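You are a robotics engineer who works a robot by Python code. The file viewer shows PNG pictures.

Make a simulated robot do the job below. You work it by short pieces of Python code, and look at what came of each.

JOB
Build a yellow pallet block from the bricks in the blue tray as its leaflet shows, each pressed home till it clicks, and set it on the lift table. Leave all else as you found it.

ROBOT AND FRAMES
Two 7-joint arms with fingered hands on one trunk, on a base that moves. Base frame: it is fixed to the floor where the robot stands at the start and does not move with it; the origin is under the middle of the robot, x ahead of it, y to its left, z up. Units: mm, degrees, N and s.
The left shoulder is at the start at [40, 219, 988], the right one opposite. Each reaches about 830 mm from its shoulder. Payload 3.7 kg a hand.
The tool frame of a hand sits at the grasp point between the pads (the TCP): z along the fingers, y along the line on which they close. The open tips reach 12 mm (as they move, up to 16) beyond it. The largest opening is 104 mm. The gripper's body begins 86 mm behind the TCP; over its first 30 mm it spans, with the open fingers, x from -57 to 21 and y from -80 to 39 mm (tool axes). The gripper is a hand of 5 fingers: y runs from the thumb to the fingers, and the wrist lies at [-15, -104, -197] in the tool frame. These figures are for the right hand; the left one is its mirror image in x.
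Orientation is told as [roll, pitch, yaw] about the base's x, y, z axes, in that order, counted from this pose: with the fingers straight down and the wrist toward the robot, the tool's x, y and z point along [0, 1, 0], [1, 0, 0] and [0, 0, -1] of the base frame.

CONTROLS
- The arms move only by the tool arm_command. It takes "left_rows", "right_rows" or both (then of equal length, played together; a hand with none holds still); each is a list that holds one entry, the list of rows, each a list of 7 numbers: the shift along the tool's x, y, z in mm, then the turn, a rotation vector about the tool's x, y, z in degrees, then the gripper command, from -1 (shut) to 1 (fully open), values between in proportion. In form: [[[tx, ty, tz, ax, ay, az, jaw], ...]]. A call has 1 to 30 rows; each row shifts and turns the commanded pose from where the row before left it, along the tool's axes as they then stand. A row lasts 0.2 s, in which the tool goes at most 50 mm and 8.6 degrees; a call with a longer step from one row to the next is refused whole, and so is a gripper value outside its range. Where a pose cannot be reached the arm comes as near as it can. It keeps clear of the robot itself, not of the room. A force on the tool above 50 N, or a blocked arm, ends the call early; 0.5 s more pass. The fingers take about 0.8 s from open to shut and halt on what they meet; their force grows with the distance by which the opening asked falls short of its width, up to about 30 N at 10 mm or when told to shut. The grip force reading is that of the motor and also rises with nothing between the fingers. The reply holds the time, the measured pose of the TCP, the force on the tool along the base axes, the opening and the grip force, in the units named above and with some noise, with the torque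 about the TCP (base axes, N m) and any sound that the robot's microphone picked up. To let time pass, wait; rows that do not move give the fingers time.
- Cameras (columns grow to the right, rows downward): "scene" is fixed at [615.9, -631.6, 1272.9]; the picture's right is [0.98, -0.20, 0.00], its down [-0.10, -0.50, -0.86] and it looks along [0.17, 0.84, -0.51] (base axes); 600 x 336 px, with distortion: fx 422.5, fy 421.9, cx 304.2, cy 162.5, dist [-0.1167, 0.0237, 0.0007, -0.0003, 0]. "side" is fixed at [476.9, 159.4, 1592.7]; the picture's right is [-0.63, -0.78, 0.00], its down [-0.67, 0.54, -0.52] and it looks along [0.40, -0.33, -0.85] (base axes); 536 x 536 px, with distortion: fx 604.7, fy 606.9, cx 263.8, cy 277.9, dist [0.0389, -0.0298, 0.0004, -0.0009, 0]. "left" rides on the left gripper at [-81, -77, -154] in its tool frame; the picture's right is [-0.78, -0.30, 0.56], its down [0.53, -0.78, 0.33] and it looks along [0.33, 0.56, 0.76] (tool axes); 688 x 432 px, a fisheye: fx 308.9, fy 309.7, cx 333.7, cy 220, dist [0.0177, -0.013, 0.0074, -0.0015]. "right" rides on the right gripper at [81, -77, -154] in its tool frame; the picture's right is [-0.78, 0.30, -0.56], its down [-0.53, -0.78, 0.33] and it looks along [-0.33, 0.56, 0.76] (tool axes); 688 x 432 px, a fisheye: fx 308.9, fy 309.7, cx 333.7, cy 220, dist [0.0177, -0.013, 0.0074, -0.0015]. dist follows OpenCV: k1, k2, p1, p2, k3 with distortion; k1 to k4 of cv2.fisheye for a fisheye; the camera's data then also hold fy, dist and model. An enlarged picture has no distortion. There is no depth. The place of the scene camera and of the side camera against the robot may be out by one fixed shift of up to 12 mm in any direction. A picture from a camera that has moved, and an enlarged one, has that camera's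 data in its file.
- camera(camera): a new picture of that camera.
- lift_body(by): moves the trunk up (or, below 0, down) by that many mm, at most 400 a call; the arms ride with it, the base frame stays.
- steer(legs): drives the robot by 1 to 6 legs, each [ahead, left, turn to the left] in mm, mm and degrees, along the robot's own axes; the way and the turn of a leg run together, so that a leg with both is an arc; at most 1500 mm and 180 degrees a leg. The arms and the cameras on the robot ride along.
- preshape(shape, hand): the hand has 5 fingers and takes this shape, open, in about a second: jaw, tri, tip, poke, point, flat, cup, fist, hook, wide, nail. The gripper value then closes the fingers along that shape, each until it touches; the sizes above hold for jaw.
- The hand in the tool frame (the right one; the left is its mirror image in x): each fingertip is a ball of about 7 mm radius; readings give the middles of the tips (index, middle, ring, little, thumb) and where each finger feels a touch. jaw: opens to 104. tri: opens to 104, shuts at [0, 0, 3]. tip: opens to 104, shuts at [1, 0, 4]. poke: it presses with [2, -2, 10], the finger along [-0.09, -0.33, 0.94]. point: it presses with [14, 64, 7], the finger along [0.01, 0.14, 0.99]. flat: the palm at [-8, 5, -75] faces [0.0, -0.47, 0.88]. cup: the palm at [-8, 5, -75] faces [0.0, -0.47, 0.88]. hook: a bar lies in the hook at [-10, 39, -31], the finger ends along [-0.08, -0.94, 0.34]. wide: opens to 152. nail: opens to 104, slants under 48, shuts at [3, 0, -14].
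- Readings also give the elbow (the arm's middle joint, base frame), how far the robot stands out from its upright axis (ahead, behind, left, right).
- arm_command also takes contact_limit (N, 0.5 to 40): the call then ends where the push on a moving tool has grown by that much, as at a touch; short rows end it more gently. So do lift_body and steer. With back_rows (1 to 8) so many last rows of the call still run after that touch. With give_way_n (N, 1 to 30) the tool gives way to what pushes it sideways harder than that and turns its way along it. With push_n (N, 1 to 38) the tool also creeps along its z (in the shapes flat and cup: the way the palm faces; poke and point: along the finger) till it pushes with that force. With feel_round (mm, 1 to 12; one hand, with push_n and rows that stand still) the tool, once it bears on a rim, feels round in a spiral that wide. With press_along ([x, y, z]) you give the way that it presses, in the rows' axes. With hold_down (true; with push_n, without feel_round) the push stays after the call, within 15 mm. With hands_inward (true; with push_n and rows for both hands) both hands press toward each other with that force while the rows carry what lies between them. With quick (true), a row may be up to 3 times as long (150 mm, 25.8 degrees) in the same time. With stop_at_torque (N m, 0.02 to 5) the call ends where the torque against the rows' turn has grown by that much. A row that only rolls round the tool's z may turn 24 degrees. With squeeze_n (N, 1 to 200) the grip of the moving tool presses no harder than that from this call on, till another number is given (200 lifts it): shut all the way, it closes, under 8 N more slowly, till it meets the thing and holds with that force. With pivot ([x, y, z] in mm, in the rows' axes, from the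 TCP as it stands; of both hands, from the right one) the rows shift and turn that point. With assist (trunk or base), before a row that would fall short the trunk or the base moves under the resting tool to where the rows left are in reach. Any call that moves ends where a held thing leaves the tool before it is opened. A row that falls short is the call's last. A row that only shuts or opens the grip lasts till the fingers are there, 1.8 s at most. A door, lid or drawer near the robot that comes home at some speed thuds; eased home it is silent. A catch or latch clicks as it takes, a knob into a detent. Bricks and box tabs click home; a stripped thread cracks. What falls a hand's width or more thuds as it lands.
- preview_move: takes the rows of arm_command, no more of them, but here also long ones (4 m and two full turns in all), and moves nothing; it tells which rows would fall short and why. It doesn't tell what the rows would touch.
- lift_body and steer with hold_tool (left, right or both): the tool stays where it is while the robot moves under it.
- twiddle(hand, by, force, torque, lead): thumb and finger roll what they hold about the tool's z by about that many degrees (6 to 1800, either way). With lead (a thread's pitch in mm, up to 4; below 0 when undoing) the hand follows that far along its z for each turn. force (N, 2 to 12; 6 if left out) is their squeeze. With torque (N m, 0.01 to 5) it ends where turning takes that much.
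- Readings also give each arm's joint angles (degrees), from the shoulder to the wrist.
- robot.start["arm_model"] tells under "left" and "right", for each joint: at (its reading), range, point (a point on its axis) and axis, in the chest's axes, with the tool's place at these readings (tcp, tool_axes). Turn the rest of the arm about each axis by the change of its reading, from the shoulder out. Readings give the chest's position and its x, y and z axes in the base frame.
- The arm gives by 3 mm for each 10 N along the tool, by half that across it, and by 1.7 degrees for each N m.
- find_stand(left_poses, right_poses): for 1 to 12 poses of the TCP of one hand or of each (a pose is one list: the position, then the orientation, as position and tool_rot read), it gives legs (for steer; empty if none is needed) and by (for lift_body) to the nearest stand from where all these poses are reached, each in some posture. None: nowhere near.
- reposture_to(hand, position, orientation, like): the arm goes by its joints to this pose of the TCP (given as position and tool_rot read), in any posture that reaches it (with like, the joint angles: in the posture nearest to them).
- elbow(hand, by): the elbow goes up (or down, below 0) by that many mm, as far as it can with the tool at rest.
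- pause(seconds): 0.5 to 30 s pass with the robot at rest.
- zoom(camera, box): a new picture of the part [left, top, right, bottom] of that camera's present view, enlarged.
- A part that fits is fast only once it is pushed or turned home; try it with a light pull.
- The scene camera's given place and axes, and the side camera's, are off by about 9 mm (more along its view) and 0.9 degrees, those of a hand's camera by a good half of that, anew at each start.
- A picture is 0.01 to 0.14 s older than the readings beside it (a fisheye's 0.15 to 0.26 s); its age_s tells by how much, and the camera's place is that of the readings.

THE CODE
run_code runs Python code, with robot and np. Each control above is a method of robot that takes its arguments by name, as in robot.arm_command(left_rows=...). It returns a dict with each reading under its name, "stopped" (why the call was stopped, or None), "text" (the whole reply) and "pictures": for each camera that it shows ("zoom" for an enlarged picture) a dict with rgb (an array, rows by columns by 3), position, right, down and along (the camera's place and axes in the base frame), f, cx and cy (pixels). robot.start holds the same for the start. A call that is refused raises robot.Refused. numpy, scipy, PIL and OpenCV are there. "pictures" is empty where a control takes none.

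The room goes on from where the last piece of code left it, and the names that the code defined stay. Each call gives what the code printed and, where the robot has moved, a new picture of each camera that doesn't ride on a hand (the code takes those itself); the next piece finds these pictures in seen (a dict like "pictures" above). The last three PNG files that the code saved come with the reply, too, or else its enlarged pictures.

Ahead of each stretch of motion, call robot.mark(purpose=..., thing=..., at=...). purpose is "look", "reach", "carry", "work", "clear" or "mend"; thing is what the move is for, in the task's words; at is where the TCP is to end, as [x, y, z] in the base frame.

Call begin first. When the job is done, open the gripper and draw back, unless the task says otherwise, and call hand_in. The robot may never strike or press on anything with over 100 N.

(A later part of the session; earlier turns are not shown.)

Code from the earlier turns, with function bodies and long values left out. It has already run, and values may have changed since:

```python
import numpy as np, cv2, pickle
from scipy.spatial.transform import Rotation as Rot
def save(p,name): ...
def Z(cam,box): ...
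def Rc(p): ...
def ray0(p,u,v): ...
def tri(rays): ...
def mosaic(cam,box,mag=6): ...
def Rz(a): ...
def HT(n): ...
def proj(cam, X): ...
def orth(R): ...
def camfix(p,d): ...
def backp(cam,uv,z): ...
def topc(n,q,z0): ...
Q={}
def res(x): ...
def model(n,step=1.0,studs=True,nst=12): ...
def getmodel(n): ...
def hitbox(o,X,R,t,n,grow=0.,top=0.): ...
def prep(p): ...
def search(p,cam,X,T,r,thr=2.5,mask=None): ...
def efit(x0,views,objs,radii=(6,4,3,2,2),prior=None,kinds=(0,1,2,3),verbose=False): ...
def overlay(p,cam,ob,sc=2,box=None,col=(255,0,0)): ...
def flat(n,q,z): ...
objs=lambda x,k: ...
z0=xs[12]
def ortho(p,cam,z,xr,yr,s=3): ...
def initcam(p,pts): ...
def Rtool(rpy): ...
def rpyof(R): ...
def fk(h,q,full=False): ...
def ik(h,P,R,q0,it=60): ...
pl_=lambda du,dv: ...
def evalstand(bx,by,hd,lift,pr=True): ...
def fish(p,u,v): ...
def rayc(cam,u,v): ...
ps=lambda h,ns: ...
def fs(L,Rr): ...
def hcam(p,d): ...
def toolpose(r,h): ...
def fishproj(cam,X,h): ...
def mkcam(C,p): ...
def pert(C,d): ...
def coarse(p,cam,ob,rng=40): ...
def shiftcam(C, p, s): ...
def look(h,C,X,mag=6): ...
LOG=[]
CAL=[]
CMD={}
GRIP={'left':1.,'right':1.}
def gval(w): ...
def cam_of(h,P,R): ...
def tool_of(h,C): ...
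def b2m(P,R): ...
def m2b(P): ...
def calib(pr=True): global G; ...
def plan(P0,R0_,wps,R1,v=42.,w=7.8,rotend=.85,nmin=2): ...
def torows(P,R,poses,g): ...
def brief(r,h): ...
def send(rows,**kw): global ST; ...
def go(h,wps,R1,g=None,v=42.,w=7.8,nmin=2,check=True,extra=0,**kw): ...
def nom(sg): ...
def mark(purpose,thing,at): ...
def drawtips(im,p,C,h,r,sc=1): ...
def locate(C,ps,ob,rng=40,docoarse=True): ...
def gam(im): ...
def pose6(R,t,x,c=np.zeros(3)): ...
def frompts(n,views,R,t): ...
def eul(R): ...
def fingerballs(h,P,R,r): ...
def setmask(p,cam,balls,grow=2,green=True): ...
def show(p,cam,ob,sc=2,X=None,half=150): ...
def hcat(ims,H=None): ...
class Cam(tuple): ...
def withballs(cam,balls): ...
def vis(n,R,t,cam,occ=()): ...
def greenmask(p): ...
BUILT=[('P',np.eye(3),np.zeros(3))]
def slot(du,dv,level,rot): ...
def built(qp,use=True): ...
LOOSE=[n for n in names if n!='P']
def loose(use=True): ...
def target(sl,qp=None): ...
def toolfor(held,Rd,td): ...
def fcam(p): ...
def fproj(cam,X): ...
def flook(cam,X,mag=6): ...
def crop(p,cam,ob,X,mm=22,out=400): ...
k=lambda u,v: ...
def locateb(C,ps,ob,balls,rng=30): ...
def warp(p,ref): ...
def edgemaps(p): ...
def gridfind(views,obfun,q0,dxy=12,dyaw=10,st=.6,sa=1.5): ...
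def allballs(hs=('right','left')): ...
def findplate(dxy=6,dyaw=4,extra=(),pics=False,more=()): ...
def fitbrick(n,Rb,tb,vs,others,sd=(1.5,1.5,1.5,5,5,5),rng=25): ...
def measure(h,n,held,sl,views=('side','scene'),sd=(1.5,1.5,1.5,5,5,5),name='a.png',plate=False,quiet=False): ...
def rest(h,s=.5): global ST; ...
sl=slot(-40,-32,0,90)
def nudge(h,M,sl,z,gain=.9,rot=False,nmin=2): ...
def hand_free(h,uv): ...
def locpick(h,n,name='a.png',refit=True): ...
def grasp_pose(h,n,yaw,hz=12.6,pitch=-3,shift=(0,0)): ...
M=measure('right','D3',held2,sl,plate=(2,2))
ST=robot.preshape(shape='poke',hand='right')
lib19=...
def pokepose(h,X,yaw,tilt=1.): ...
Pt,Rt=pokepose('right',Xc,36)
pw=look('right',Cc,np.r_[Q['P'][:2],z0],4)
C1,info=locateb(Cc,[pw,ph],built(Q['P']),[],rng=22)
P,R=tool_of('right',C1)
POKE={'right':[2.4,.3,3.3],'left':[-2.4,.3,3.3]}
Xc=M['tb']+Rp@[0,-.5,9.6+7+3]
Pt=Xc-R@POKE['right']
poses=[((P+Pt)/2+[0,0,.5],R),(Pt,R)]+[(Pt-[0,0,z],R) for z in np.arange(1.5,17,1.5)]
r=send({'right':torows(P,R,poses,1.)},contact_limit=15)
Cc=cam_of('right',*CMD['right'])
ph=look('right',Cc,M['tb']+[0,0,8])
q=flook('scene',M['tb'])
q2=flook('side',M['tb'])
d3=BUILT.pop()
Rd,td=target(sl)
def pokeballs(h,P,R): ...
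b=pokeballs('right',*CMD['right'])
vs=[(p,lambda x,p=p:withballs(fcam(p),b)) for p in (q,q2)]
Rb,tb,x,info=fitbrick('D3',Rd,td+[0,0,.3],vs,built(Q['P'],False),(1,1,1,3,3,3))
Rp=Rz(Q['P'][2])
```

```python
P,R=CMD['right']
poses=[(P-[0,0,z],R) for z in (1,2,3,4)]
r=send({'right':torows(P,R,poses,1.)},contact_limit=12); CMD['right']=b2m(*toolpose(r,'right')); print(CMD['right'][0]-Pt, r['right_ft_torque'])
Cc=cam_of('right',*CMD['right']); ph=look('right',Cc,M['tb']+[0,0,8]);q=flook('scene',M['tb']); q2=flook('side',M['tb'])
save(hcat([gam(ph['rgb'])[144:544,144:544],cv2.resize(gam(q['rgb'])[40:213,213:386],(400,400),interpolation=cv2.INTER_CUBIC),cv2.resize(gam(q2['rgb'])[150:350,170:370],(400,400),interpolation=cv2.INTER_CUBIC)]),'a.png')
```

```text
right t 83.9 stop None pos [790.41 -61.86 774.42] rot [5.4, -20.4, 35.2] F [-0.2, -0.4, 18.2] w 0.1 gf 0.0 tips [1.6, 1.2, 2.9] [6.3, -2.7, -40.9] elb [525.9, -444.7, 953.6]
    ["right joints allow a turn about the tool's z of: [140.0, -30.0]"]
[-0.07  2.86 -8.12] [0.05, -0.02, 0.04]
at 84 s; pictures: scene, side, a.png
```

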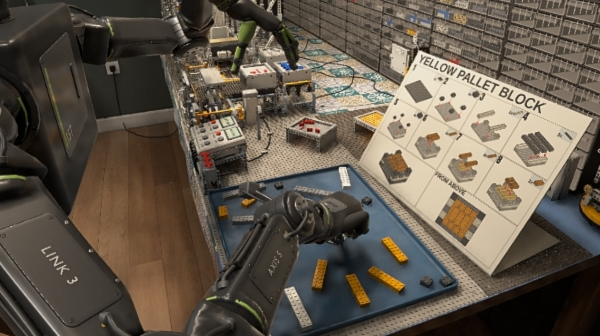

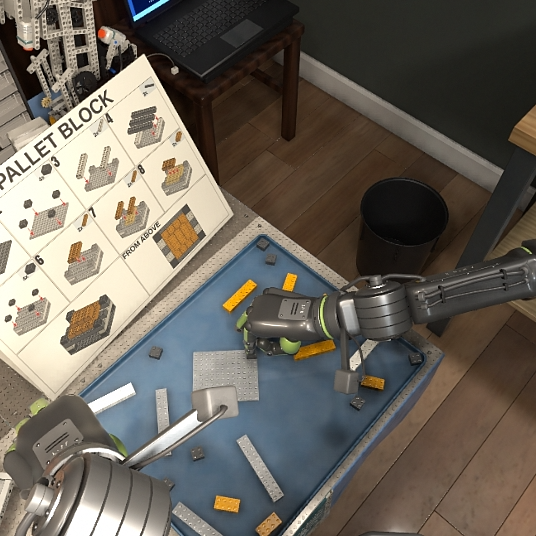

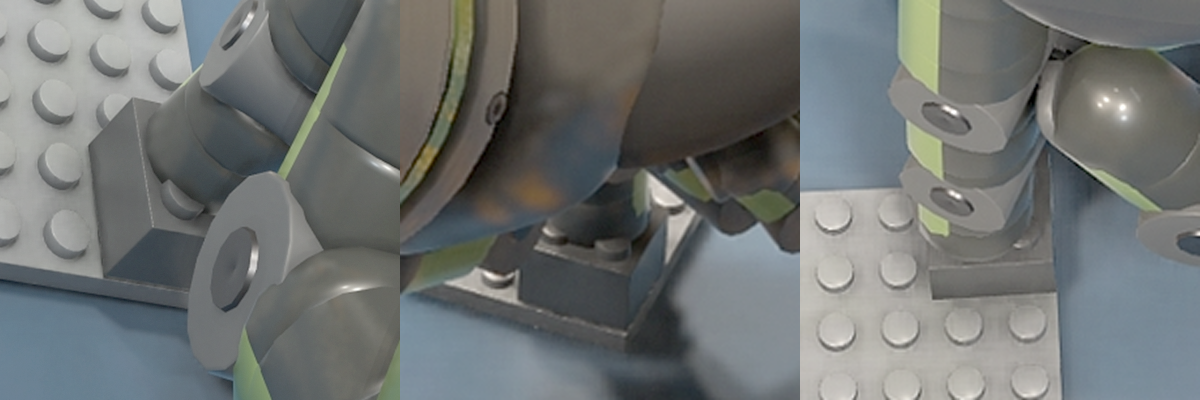

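```python
for rows,kw,r in LOG:
    for l in r['text'].split('\n'):
        if any(w in l.lower() for w in ('click','sound','heard','thud')): print(r['time_s'],l)
d3=BUILT.pop()
findplate(2,2,extra=[('D3',*target(sl),False)])
Rd,td=target(sl); b=pokeballs('right',*CMD['right'])
pw=look('right',Cc,np.r_[Q['P'][:2],z0],4)
C1,info=locateb(Cc,[pw,ph],built(Q['P'])+[('D3',Rd,td,False)],b,rng=22); P,R=tool_of('right',C1); Rp=Rz(Q['P'][2]); print(info['inl'],(P+R@POKE['right']-td)@Rp)
b=pokeballs('right',P,R)
for p in (q,q2,ph): greenmask(p)
vs=[(ph,lambda x:withballs(mkcam(C1,ph),b))]+[(p,lambda x,p=p:withballs(fcam(p),b)) for p in (q,q2)]
for sub in (vs,vs[1:]):
    Rb,tb,x,info=fitbrick('D3',Rd,td+[0,0,.3],sub,built(Q['P'],False),(1,1,1,3,3,3))
    print((tb-td)@Rp,eul(Rd.T@Rb),info['inl'],info['n'],info['sd'])
save(hcat([crop(p,cf(0),[],tb+[0,0,4],14,500) for p,cf in vs]),'a.png')
BUILT.append(d3)
```

```text
plate [787.27  -9.65  54.12] moved [0.17 0.53 0.  ] inl 0.74 1623
0.7752497225305216 [ 1.77  0.72 12.25]
[-0.11 -0.08  0.08] [ 2.67 -0.03 -0.15] 0.8833333333333333 [(0, 0, 48, 73), (1, 0, 90, 97), (2, 0, 42, 44)] [0.06 0.03 0.07 0.27 0.4  0.21]
[ 0.16 -0.01  0.12] [ 1.23 -0.06  0.84] 0.9173553719008265 [(0, 0, 77, 84), (1, 0, 44, 45)] [0.07 0.09 0.12 0.79 0.63 0.44]
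at 84 s; pictures: a.png
```

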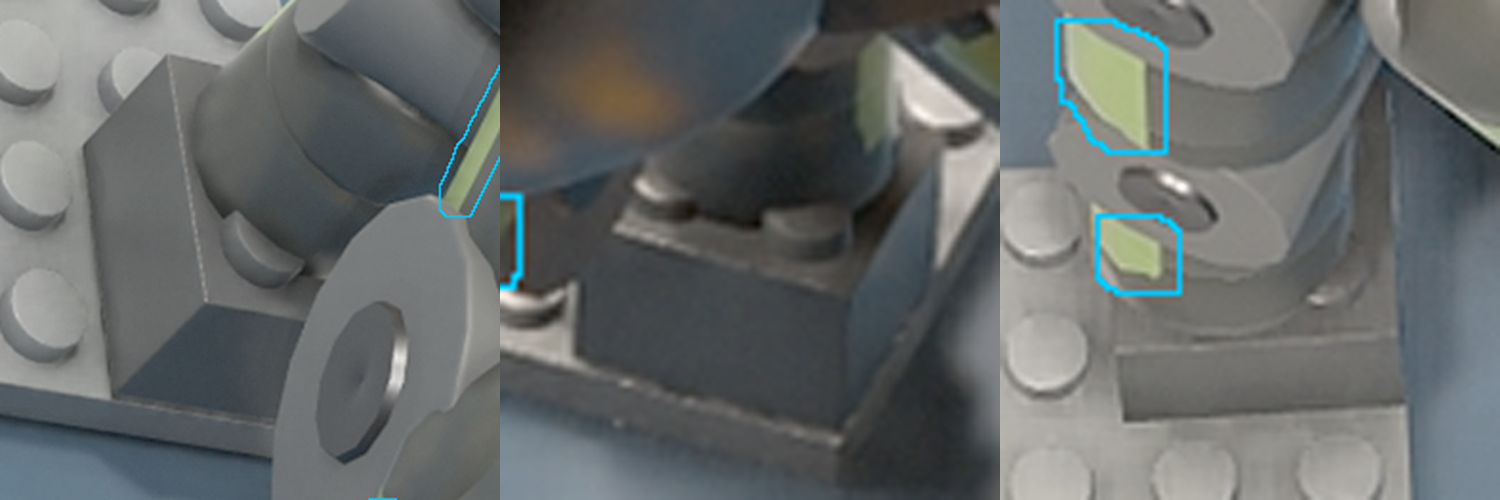

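```python
Rt=pokepose('right',[0,0,0],36)[1]
P0=P-[0,0,6.0]  # the command lies under the measured pose by the arm's give
Pt=td+Rp@[-2.0,-.7,9.6+7+1.5]-Rt@POKE['right']
poses=[(P0+[0,0,5],Rt),(P0+[0,0,11],Rt),(Pt+[0,0,.5],Rt),(Pt,Rt)]
r=send({'right':torows(P0,Rt,poses,1.)})
poses=[(Pt-[0,0,z],Rt) for z in np.arange(1.5,15,1.5)]
r=send({'right':torows(Pt,Rt,poses,1.)},contact_limit=22); CMD['right']=b2m(*toolpose(r,'right')); print(CMD['right'][0]-Pt, r['right_ft_torque'])
def pokecheck(h,n,sl):
    Cc=cam_of(h,*CMD[h]); X=target(sl)[1]; ph=look(h,Cc,X+[0,0,8]);q=flook('scene',X); q2=flook('side',X)
    keep=list(BUILT); BUILT[:]=[b for b in BUILT if b[0]!=n]
    findplate(2,2,extra=[(n,*target(sl),False)])
    Rd,td=target(sl); b=pokeballs(h,*CMD[h]); pw=look(h,Cc,np.r_[Q['P'][:2],z0],4)
    C1,info=locateb(Cc,[pw,ph],built(Q['P'])+[(n,Rd,td,False)],b,rng=22); P,R=tool_of(h,C1); Rp=Rz(Q['P'][2]); print('tip',(P+R@POKE[h]-td)@Rp,round(info['inl'],2))
    b=pokeballs(h,P,R)
    for p in (q,q2,ph): greenmask(p)
    vs=[(ph,lambda x:withballs(mkcam(C1,ph),b))]+[(p,lambda x,p=p:withballs(fcam(p),b)) for p in (q,q2)]
    for sub in (vs,vs[1:]):
        Rb,tb,x,info=fitbrick(n,Rd,td+[0,0,.3],sub,built(Q['P'],False),(1,1,1,3,3,3))
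        print((tb-td)@Rp,eul(Rd.T@Rb),round(info['inl'],2),[m[2:] for m in info['n']])
    save(hcat([crop(p,cf(0),[],tb+[0,0,4],16,400) for p,cf in vs]),'a.png'); BUILT[:]=keep
    return P,R
P,R=pokecheck('right','D3',sl)
```

```text
right t 85.2 stop None pos [789.82 -69.16 777.92] rot [5.4, -19.3, 34.8] F [0.2, -1.1, 6.2] w 0.1 gf 0.0 tips [2.4, -0.1, 2.7] [6.3, -2.7, -40.9] elb [527.1, -451.4, 966.1]
    ["right joints allow a turn about the tool's z of: [100.0, -30.0]"]
right t 87.5 stop None pos [789.22 -67.56 774.42] rot [5.3, -20.4, 35.0] F [0.0, -2.4, 19.1] w 0.1 gf 0.0 tips [2.4, -0.1, 2.7] [6.3, -2.7, -40.9] elb [523.9, -447.3, 959.2]
    ['right_touch: [[1.1, 3.7, 6.8], -, -, -, -]', "right joints allow a turn about the tool's z of: [140.0, -30.0]", 'heard: click']
[-0.43 -1.76 -5.99] [-0.04, -0.03, -0.06]
plate [787.43  -9.58  54.14] moved [0.16 0.07 0.02] inl 0.72 1577
tip [-3.21 -1.54 12.3 ] 0.78
[-0.14 -0.15  0.21] [ 0.05  1.06 -0.05] 0.85 [(62, 67), (48, 62), (52, 59)]
[0.01 0.06 0.27] [-0.44  0.5   0.4 ] 0.91 [(44, 57), (53, 60)]
at 87 s; pictures: scene, side, a.png
```

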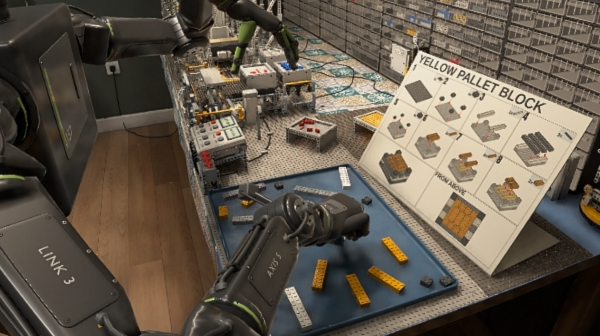

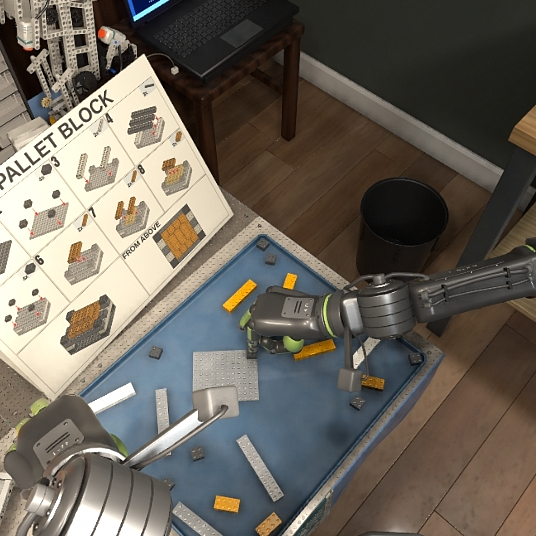

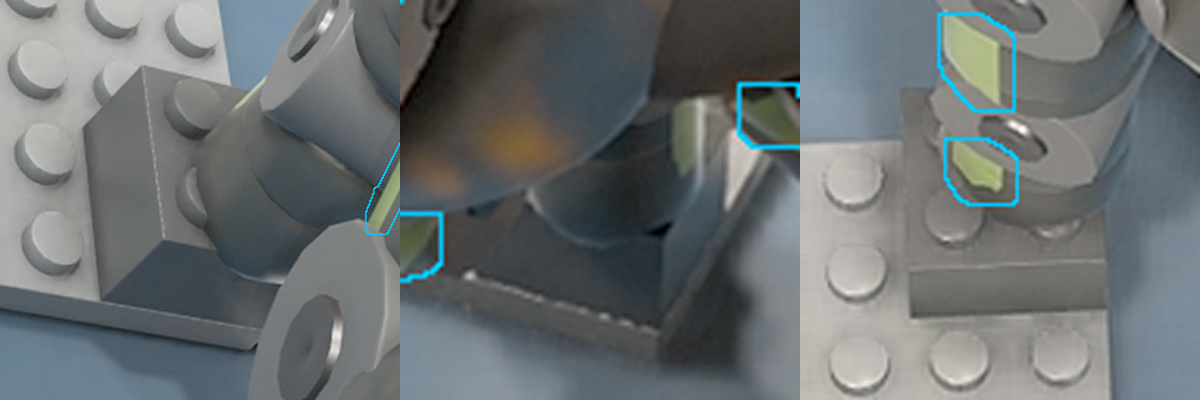

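```python
BUILT[-1]=('D3',*sl)
CMD['right']=(Pt-[0,0,19.8],Rt)
dv=np.array([-23,43,0.]); du=dv/np.linalg.norm(dv)
X1=np.r_[Q['D1'][:2],z0+13.8]-du*2.5
Ph,Rh=pokepose('right',X1+[0,0,10],25,.6)
mark('clear','dark grey 2x2 brick',CMD['right'][0]+[0,0,30])
P0=CMD['right'][0]
r=send({'right':torows(P0,Rt,[(P0+[0,0,z],Rt) for z in (8,18,30)],1.)}); CMD['right']=(P0+[0,0,30],Rt)
mark('reach','dark grey 2x2 brick in the tray corner',Ph-[0,0,10])
r=go('right',[CMD['right'][0]+[10,-10,35],Ph+[0,0,35],Ph],Rh); rest('right')
_fb=fingerballs
def fingerballs(h,P,R,r):
    return pokeballs(h,P,R)+[(P+R@np.array([8*(1 if h=='right' else -1),-22+k,-22-k]),13) for k in (0,8,16)] if r[h+'_shape']=='poke' else _fb(h,P,R,r)
C1=locpick('right','D1')
```

```text
right t 88.7 stop None pos [789.81 -67.95 792.32] rot [5.3, -19.3, 35.0] F [-0.4, 0.6, -0.3] w 0.1 gf 0.1 tips [1.6, 0.9, 3.3] [6.3, -2.7, -40.9] elb [528.2, -453.3, 969.0]
    ["right joints allow a turn about the tool's z of: [140.0, -20.0]"]
right t 90.7 stop None pos [ 936.63 -206.14  785.08] rot [3.0, -11.6, 24.6] F [1.1, -0.7, -0.4] w 0.1 gf 0.1 tips [1.6, 0.9, 3.3] [6.3, -2.7, -40.9] elb [560.4, -440.2, 1017.7]
    ["right joints allow a turn about the tool's z of: [140.0, 0.0]"]
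tool [ 936.95 -205.39  784.5 ] [  2.97 -11.5   24.52] err [ 0.75 -2.04  1.34] inl 0.75 ['Y8b', 'Y8a'] [-23  -6] reading-vision [-0.42 -0.54  0.68]
at 91 s; pictures: scene, side, a.png
```

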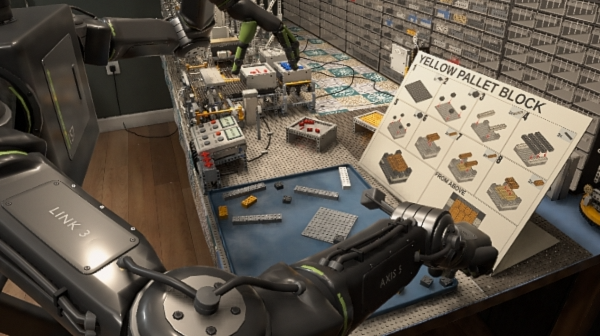

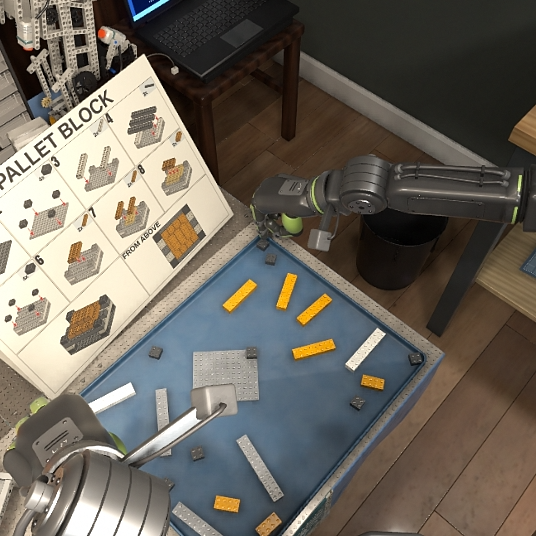

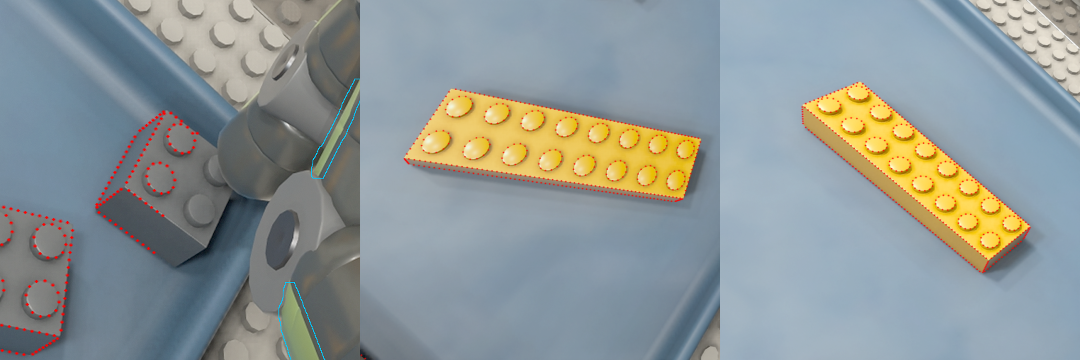

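```python
CAL.append(('right',*toolpose(ST,'right'),C1,1.))
P,R=CMD['right']; Pd=Ph-[0,0,10]
mark('work','dark grey 2x2 brick in the tray corner',Pd+dv)
r=go('right',[Pd+[0,0,4],Pd],Rh,v=5,nmin=3,contact_limit=4,extra=1)
r=go('right',[CMD['right'][0]+dv],Rh,v=8,contact_limit=6)
ph=look('right',cam_of('right',*CMD['right']),CMD['right'][0]-[0,0,10]); save(gam(ph['rgb'])[100:588,100:588],'a.png')
```

```text
right t 92.4 stop None pos [ 935.03 -205.14  775.88] rot [3.0, -11.8, 24.4] F [0.4, -0.4, 3.4] w 0.1 gf 0.0 tips [1.7, 0.0, 2.6] [6.3, -2.7, -40.9] elb [561.0, -440.7, 1010.1]
    ["right joints allow a turn about the tool's z of: [140.0, 0.0]"]
right t 95.1 stop None pos [ 912.2  -162.36  773.74] rot [3.0, -11.6, 24.4] F [0.0, 0.6, -0.3] w 0.1 gf 0.1 tips [1.5, 1.1, 3.5] [6.3, -2.7, -40.9] elb [567.2, -434.6, 1002.6]
    ["right joints allow a turn about the tool's z of: [150.0, -10.0]"]
at 95 s; pictures: scene, side, a.png
```

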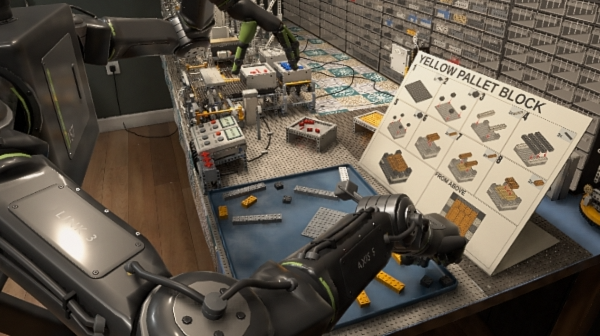

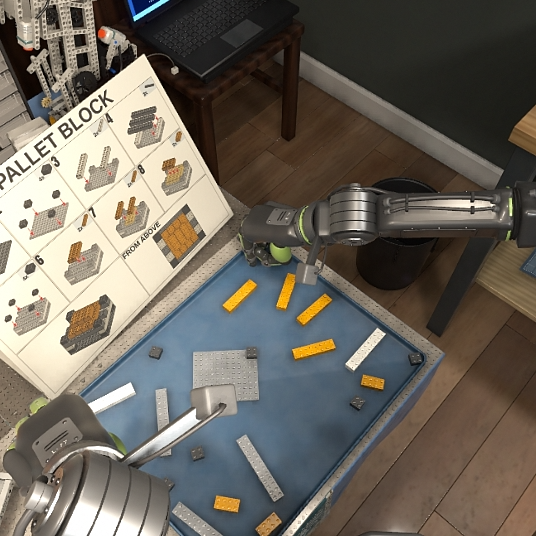

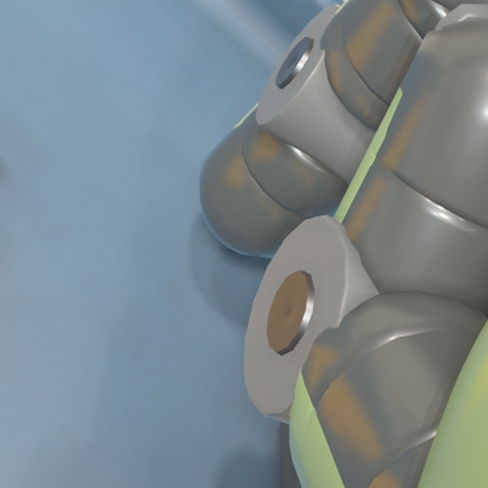

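```python
q=flook('scene',np.r_[Q['D1'][:2],z0+5]); q2=flook('side',np.r_[Q['D1'][:2],z0+5])
save(hcat([cv2.resize(gam(overlay(q,fcam(q),loose(),1))[40:300,130:450],(640,520),interpolation=cv2.INTER_CUBIC),cv2.resize(gam(q2['rgb'])[140:400,140:400],(520,520),interpolation=cv2.INTER_CUBIC)]),'a.png')
```

```text
at 95 s; pictures: a.png
```

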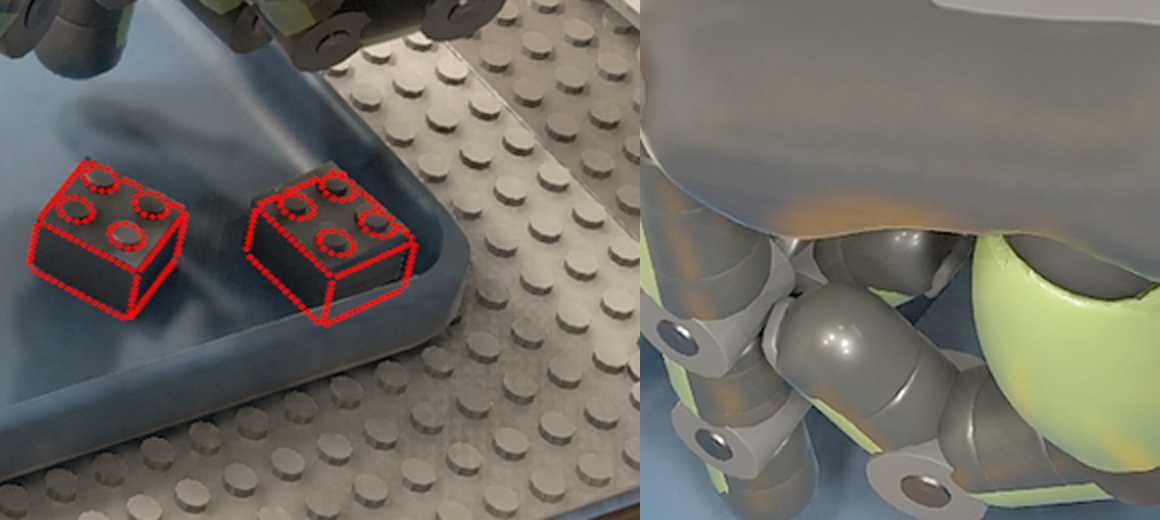

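```python
lib20=r'''
def refind(n,dxy=4,dyaw=8,more=()):
    X=np.r_[Q[n][:2],z0+5]; pf=[flook('side',X),flook('scene',X)]; b=allballs()
    for p in pf: greenmask(p)
    vs=[(p,withballs(fcam(p),b)) for p in pf]+list(more)
    q,info=gridfind(vs,lambda q:[flat(n,q,z0)],Q[n],dxy,dyaw); print(n,q,'moved',q-Q[n],round(info['inl'],2),len(info['f'])); Q[n]=q; return vs
def shape(h,s):
    global ST
    ST=robot.preshape(shape=s,hand=h); GRIP[h]=1.; brief(ST,h)
'''
exec(lib20)
Pg,Rg=grasp_pose('right','D2',38.2)
mark('reach','dark grey 2x2 brick',Pg)
r=go('right',[CMD['right'][0]+[0,0,25],Pg+[0,0,34]],Rg,1.)
shape('right','tip')
r=go('right',[Pg+[0,0,9]],Rg,lambda p:gval(25),v=7); rest('right')
refind('D1')
C1=locpick('right','D2')
```

```text
right t 96.3 stop None pos [ 902.7  -190.85  804.55] rot [-0.1, -3.0, 38.3] F [0.4, -0.2, 0.3] w 0.1 gf 0.1 tips [1.5, 1.1, 3.5] [6.3, -2.7, -40.9] elb [565.7, -441.3, 1036.9]
    ["right joints allow a turn about the tool's z of: [150.0, -70.0]"]
right t 97.2 stop None pos [ 902.6  -190.65  804.55] rot [0.0, -3.0, 38.2] F [-0.3, -0.6, -0.2] w 97.2 gf 0.0 tips [0.9, 57.5, 2.8] [0.4, -57.0, 2.3] elb [565.7, -441.3, 1036.9]
right t 99.0 stop None pos [ 903.32 -191.17  777.65] rot [-0.1, -3.1, 38.3] F [0.6, -1.2, 0.4] w 27.8 gf 3.7 tips [1.2, 19.1, 3.5] [-0.3, -21.2, 3.1] elb [567.8, -435.0, 1022.2]
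    ["right joints allow a turn about the tool's z of: [150.0, -60.0]"]
D1 [ 934.91 -196.57 -163.27] moved [0.12 1.85 1.32] 0.92 154
tool [ 902.48 -191.37  777.06] [-0.04 -3.04 38.3 ] err [-0.88 -0.84 -0.87] inl 0.68 ['Y8c', 'Y8b'] [  7 -12] reading-vision [0.84 0.3  0.69]
at 99 s; pictures: scene, side, a.png
```

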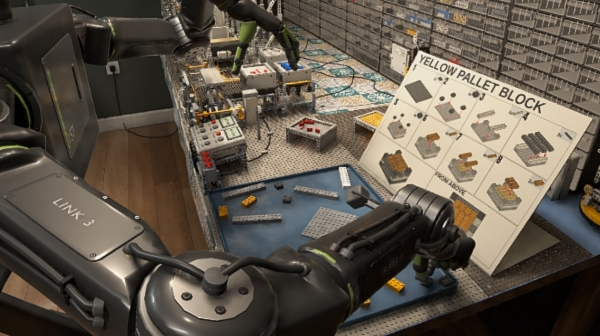

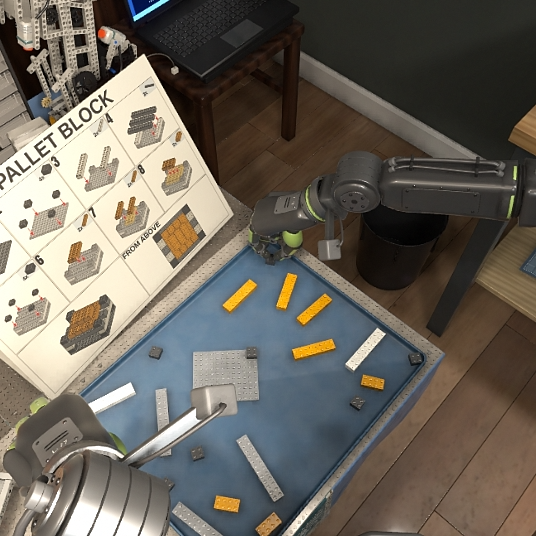

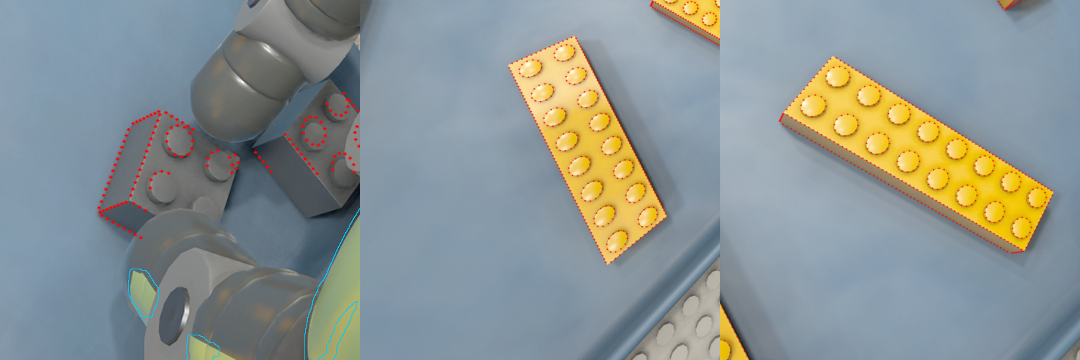

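```python
lib21=r'''
def pick(h,n,Pg,Rg,wo,wc,C1=None,**kw):
    if C1 is not None: CAL.append((h,*toolpose(ST,h),C1,1.))
    P,R=CMD[h]; poses=plan(P,R,[Pg+[0,0,(P-Pg)[2]*.6],Pg],Rg,v=5,nmin=3); k=len(poses); poses+=[(Pg,Rg)]*3
    r=send({h:torows(P,R,poses,[gval(wo)]*k+[gval((wo+wc)/2),gval(wc),gval(wc)])},**kw); CMD[h]=poses[-1] if not r['stopped'] else b2m(*toolpose(r,h))
    LOOSE.remove(n)
    return (Rg.T@Rz(Q[n][2]),(np.r_[Q[n][:2],z0]-Pg)@Rg)
def chooseslot(n,held,du,dv,level,rots,yaw):
    c=[slot(du,dv,level,r) for r in rots]
    return min(c,key=lambda s:abs((rpyof(toolfor(held,*target(s))[1])[2]-yaw+180)%360-180))
def carry(h,n,held,sl,z=6,up=45,check=True):
    Rd,td=target(sl); Pt,Rt=toolfor(held,Rd,td+[0,0,z]); P=CMD[h][0]; top=max(P[2],Pt[2])+up
    r=go(h,[np.r_[P[:2],top],np.r_[P[:2]*.85+Pt[:2]*.15,top],np.r_[Pt[:2]*.9+P[:2]*.1,top-8],np.r_[Pt[:2],top-12],Pt],Rt,check=check); rest(h); return r
'''
exec(lib21)
held=pick('right','D2',Pg,Rg,25,8,C1)
sl=chooseslot('D2',held,40,-32,0,(0,90,180,270),54)
mark('carry','dark grey 2x2 brick',toolfor(held,*target(sl))[0])
carry('right','D2',held,sl)
M=measure('right','D2',held,sl,plate=(2,2))
```

```text
right t 102.0 stop None pos [ 903.72 -189.37  772.65] rot [0.0, -3.3, 38.3] F [-0.4, 1.0, 9.8] w 8.9 gf 4.3 tips [1.7, 5.0, 1.8] [0.3, -6.7, 0.7] elb [569.0, -434.5, 1025.4]
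    ['left_mean force: [0.2, 0.17, -0.05]', 'right_mean force: [-0.22, -0.19, 3.7]', "right joints allow a turn about the tool's z of: [150.0, -60.0]"]
right t 103.0 stop stopped in row 3 (right hand): the held thing left the tool; the commanded pose is now the measured one pos [ 899.49 -175.96  797.84] rot [0.3, -3.1, 40.5] F [-0.5, 0.0, -0.3] w 10.1 gf 0.1 tips [1.0, 11.3, 4.0] [-0.2, -10.8, 2.5] elb [569.8, -432.2, 1033.9]
    ["right joints allow a turn about the tool's z of: [150.0, -70.0]", 'stopped in row 3 (right hand): the held thing left the tool; the commanded pose is now the measured one']
plate [787.47  -9.72  54.29] moved [ 0.04 -0.14  0.15] inl 0.7 2001
tool [ 899.97 -174.46  797.85] [ 0.37 -2.96 40.61] err [0.48 1.5  0.01] inl 0.75 [1 4]
brick off (u,v,z) [-107.91 -154.92   25.76] rot [  4.6   -5.04 -10.1 ] inl 0.59 [(5, 63), (18, 74), (4, 31)] sd [0.28 0.25 0.24 2.2  1.49 1.56] slip [0.1  0.3  0.01 0.37 6.51 3.73]
   tips in brick [array([  0.51, -10.68,  10.03]), array([ 0.71, 11.45,  8.59])]
at 104 s; pictures: scene, side, a.png
```

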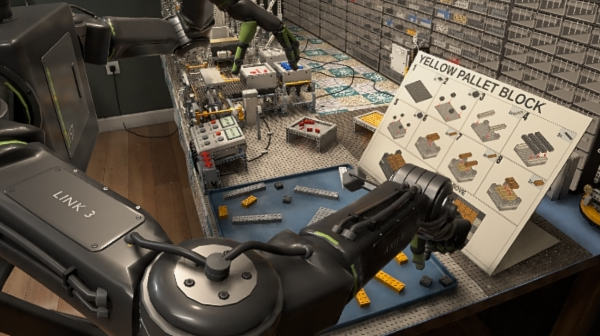

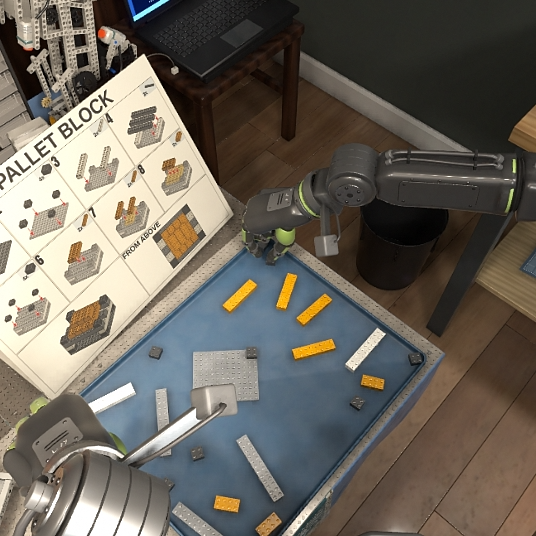

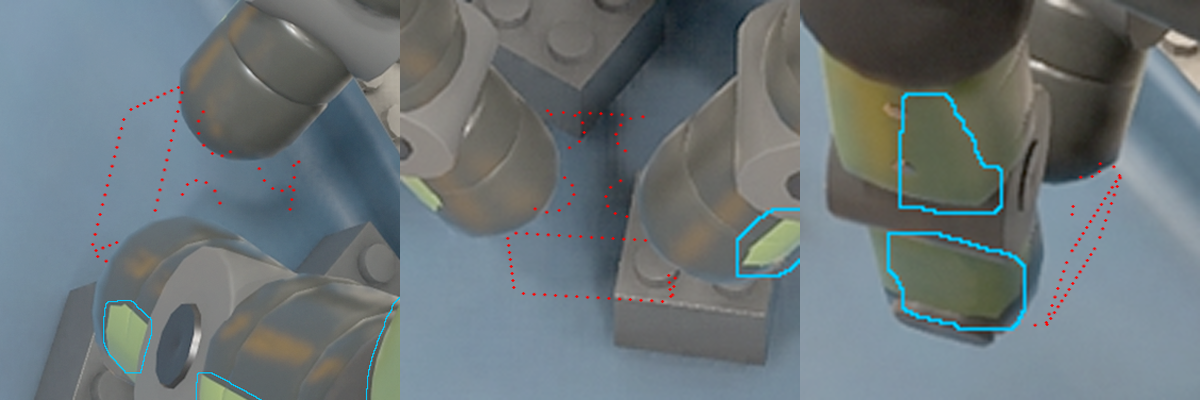

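```python
LOOSE.append('D2'); CMD['right']=(M['P'],M['R'])
refind('D2')
Pg,Rg=grasp_pose('right','D2',Q['D2'][2]%90)
mark('mend','dark grey 2x2 brick',Pg)
r=go('right',[Pg+[0,0,22],Pg+[0,0,8]],Rg,gval(22),v=12); rest('right')
C1=locpick('right','D2')
```

```text
D2 [ 902.54 -189.37  132.65] moved [-0.97  1.04  4.42] 0.94 197
right t 104.6 stop None pos [ 902.52 -189.57  775.75] rot [0.0, -3.2, 42.5] F [-0.4, 0.5, -0.8] w 23.4 gf 0.2 tips [0.1, 18.3, 3.7] [-0.2, -19.2, 3.2] elb [568.6, -436.4, 1021.2]
    ["right joints allow a turn about the tool's z of: [160.0, -60.0]"]
tool [ 901.45 -190.08  776.62] [-0.18 -3.25 42.57] err [-0.95 -0.58 -0.31] inl 0.7 ['Y8c', 'Y8b'] [ 8 -1] reading-vision [ 1.07  0.41 -0.77]
at 105 s; pictures: scene, side, a.png
```

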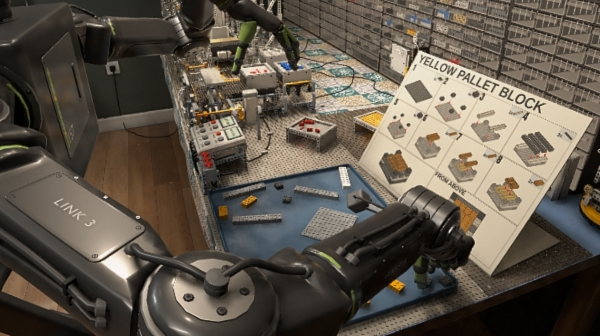

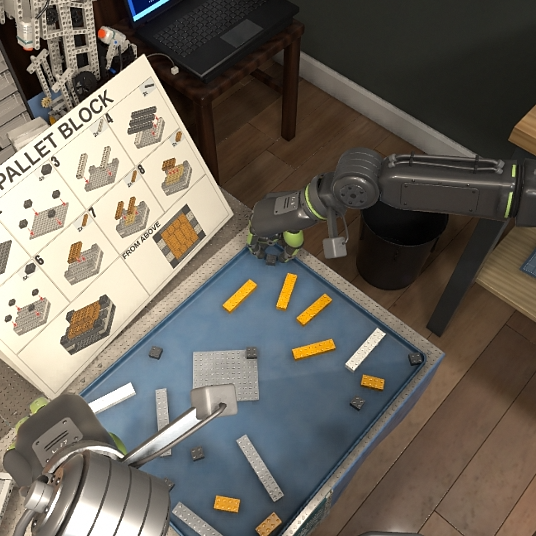

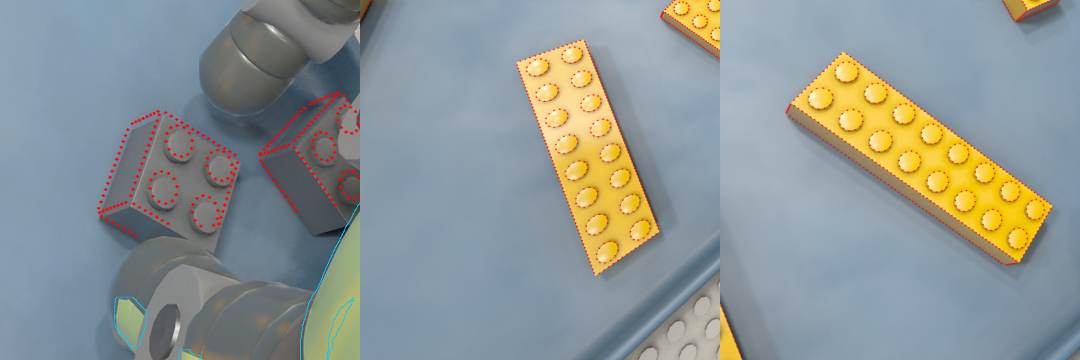

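```python
Pg,Rg=grasp_pose('right','D2',Q['D2'][2]%90,hz=11.3)
r=go('right',[Pg+[0,0,5],Pg],Rg,v=4,nmin=3); ST=robot.pause(seconds=.5); brief(ST,'right')
cmd=CMD['right']
C1=locpick('right','D2'); print('tcp height',CMD['right'][0][2]-z0); act=CMD['right']; CMD['right']=cmd
q=flook('scene',np.r_[Q['D2'][:2],z0+5]); save(cv2.resize(gam(q['rgb'])[60:260,150:450],(900,600),interpolation=cv2.INTER_CUBIC),'b.png')
```

```text
right t 106.4 stop None pos [ 903.92 -190.47  768.75] rot [0.0, -3.1, 43.0] F [-1.5, -0.7, 6.4] w 24.2 gf 0.0 tips [0.1, 19.0, 4.0] [-0.2, -19.2, 3.2] elb [568.6, -433.9, 1018.4]
    ["right joints allow a turn about the tool's z of: [150.0, -60.0]"]
right t 106.9 stop None pos [ 903.72 -190.47  768.65] rot [0.0, -2.9, 42.9] F [0.4, -1.7, 3.3] w 24.2 gf 0.1 tips [-0.5, 17.6, 3.9] [-0.2, -19.2, 3.2] elb [570.5, -431.6, 1017.2]
    ['left_mean force: [0.02, -0.03, -0.14]', 'right_mean force: [-0.56, -0.32, 4.32]']
tool [ 902.83 -190.64  770.01] [-0.14 -3.   43.02] err [ 0.43 -1.14  2.38] inl 0.67 ['Y8c', 'Y8b'] [-18   4] reading-vision [ 0.89  0.17 -1.36]
tcp height 13.680161604081263
at 107 s; pictures: scene, side, a.png, b.png
```

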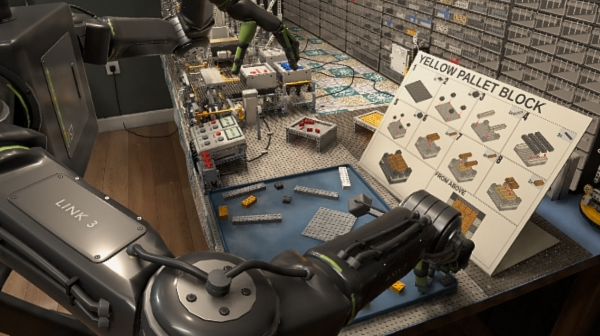

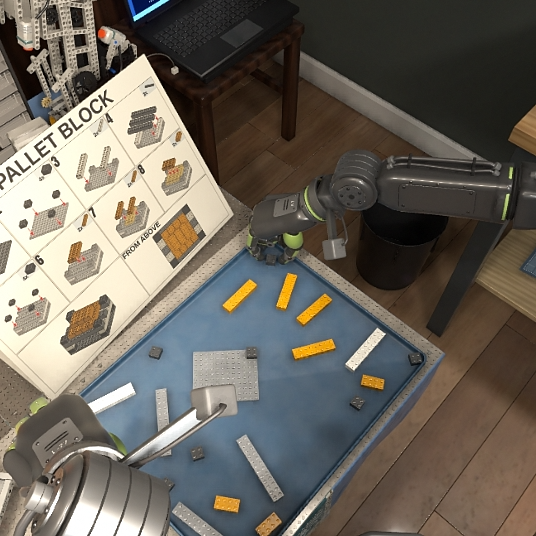

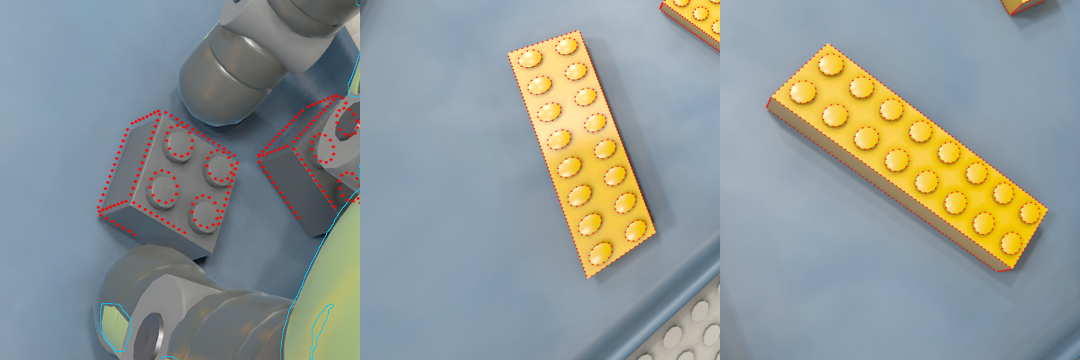

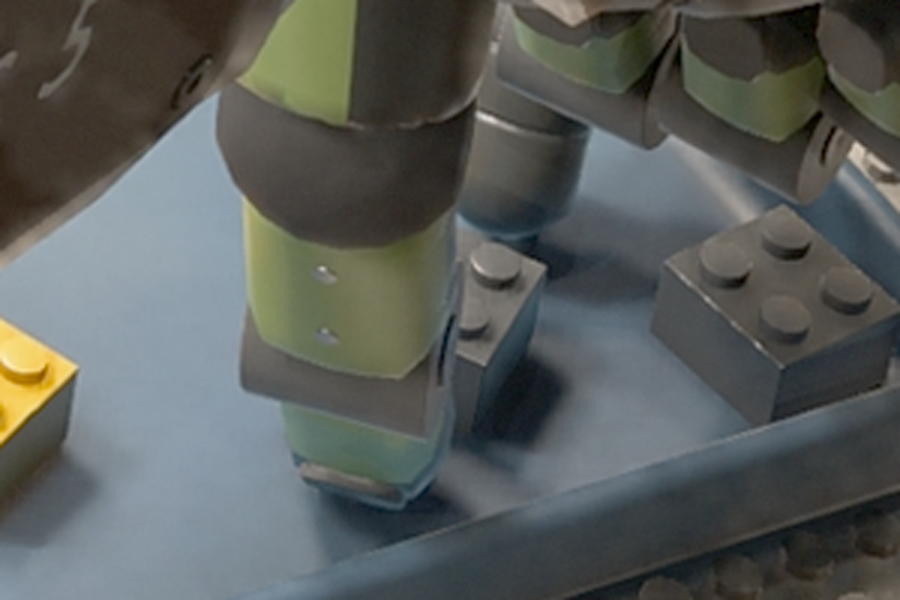

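```python
Pg,Rg=grasp_pose('right','D2',Q['D2'][2]%90,hz=13.5,pitch=0.5); Pg[:2]+=[0,.6]
r=go('right',[Pg],Rg,gval(20),v=4,nmin=2); ST=robot.pause(seconds=.5); brief(ST,'right')
cmd=CMD['right']
C1=locpick('right','D2'); print('tcp height',CMD['right'][0][2]-z0, (CMD['right'][0]-np.r_[Q['D2'][:2],z0])@Rg); act=CMD['right']; CMD['right']=cmd
```

```text
right t 107.8 stop None pos [ 903.02 -188.77  770.15] rot [0.3, 0.7, 43.0] F [-0.1, -0.7, 0.1] w 18.4 gf 0.1 tips [1.6, 12.8, 2.3] [0.1, -14.7, 2.0] elb [577.1, -422.6, 1025.0]
    ["right joints allow a turn about the tool's z of: [150.0, -50.0]"]
right t 108.4 stop None pos [ 903.02 -188.87  769.85] rot [0.3, 0.7, 43.0] F [0.0, 0.6, 0.3] w 20.4 gf 0.1 tips [-0.1, 16.6, 3.8] [0.0, -17.6, 2.5] elb [577.1, -422.6, 1025.0]
    ['left_mean force: [-0.05, -0.06, 0.06]', 'right_mean force: [0.11, -0.41, 0.61]']
tool [ 902.48 -189.17  770.74] [ 0.07  0.55 43.06] err [-0.08 -0.42  0.91] inl 0.67 ['Y8c', 'Y8b'] [-6  1] reading-vision [ 0.54  0.3  -0.88]
tcp height 14.40673759564686 [  0.18  -0.03 -14.41]
at 108 s; pictures: scene, side, a.png
```

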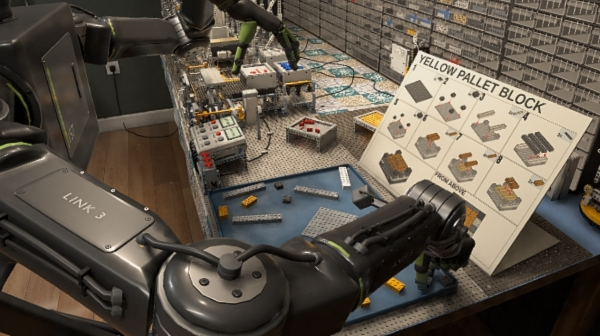

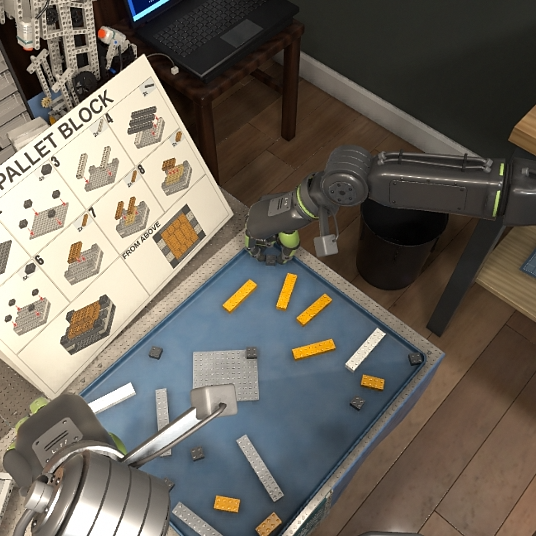

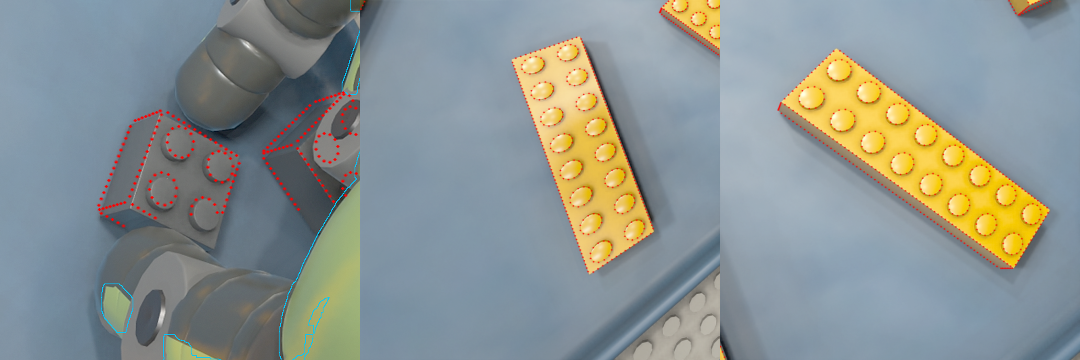

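```python
P,R=CMD['right']
for w in (13,8):
    r=send({'right':torows(P,R,[(P,R)]*3,gval(w))})
ph=look('right',cam_of('right',*act),np.r_[Q['D2'][:2],z0+8]); save(gam(ph['rgb'])[144:544,144:544],'a.png')
```

```text
right t 110.1 stop None pos [ 903.12 -188.07  773.85] rot [0.1, 0.5, 43.0] F [0.7, 0.6, 3.2] w 9.9 gf 2.2 tips [1.1, 6.8, 2.1] [1.1, -8.2, 2.2] elb [578.4, -421.9, 1023.9]
    ['left_mean force: [0.09, 0.0, 0.2]', 'right_mean force: [0.6, -0.23, 2.15]', 'right_touch: [-, -, -, -, [2.1, -6.9, 4.9]]', "right joints allow a turn about the tool's z of: [150.0, -50.0]"]
right t 111.2 stop None pos [ 902.22 -188.27  772.75] rot [0.1, 0.6, 43.0] F [0.4, -0.6, 3.7] w 5.5 gf 1.0 tips [0.8, 9.6, 3.6] [0.2, -8.6, 2.5] elb [577.9, -420.9, 1022.6]
    ['left_mean force: [-0.07, -0.04, -0.14]', 'right_mean force: [1.38, -1.3, 5.33]', 'right_touch: [-, -, -, -, [0.1, -9.0, 5.5]]', "right joints allow a turn about the tool's z of: [150.0, -50.0]"]
at 111 s; pictures: scene, side, a.png
```

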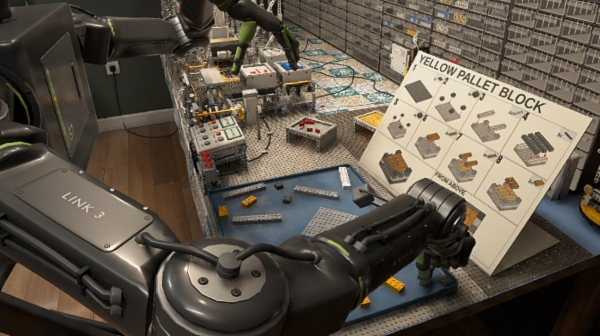

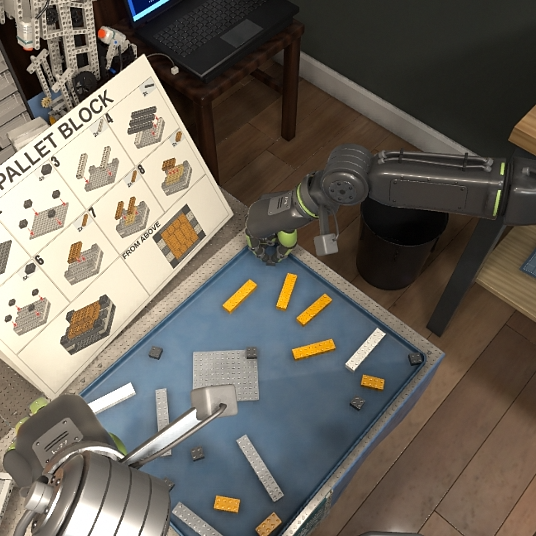

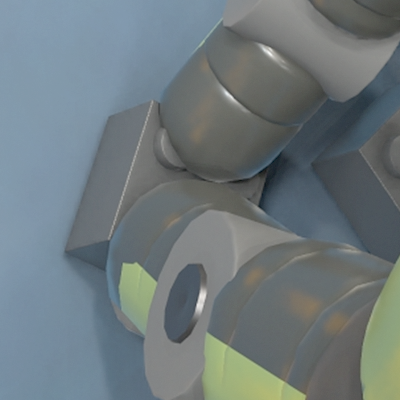

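```python
P,R=CMD['right']
r=send({'right':torows(P,R,[(P+[0,0,3],R),(P+[0,0,3],R),(P+[0,0,3],R),(P+[0,0,1],R),(P-[0,0,.8],R)],[gval(8),gval(24),gval(24),gval(24),gval(24)])}); CMD['right']=(P-[0,0,.8],R); ST=robot.pause(seconds=.5); brief(ST,'right')
cmd=CMD['right']
Cc=cam_of('right',*cmd)
C1=locpick('right','D2'); act=CMD['right']; CMD['right']=cmd
ph=look('right',C1,np.r_[Q['D2'][:2],z0+8]); greenmask(ph)
refind('D2',more=[(ph,withballs(mkcam(C1,ph),fingerballs('right',*act,ST)))])
print('tcp',(np.r_[Q['D2'][:2],z0]-act[0])@act[1])
```

```text
right t 113.1 stop None pos [ 903.92 -189.17  769.85] rot [0.2, 0.6, 43.0] F [-0.9, 0.2, -0.6] w 23.9 gf 0.0 tips [-0.3, 18.8, 4.0] [0.6, -20.2, 3.7] elb [577.6, -421.0, 1021.4]
    ["right joints allow a turn about the tool's z of: [150.0, -50.0]"]
right t 113.6 stop None pos [ 903.82 -189.27  769.45] rot [0.2, 0.6, 43.0] F [-0.2, 0.1, -0.7] w 23.9 gf 0.1 tips [-0.3, 18.8, 4.0] [0.6, -20.2, 3.7] elb [577.6, -421.0, 1021.4]
    ['left_mean force: [-0.04, -0.12, -0.41]', 'right_mean force: [0.02, 0.13, -0.16]']
tool [ 903.08 -189.91  770.63] [-0.03  0.47 43.06] err [ 0.52 -1.16  1.6 ] inl 0.66 ['Y8c', 'Y8b'] [-20   1] reading-vision [ 0.74  0.64 -1.17]
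D2 [ 901.84 -189.89  136.8 ] moved [-0.69 -0.52  4.15] 0.56 245
tcp [ 0.87 -0.77 14.3 ]
at 114 s; pictures: scene, side, a.png
```

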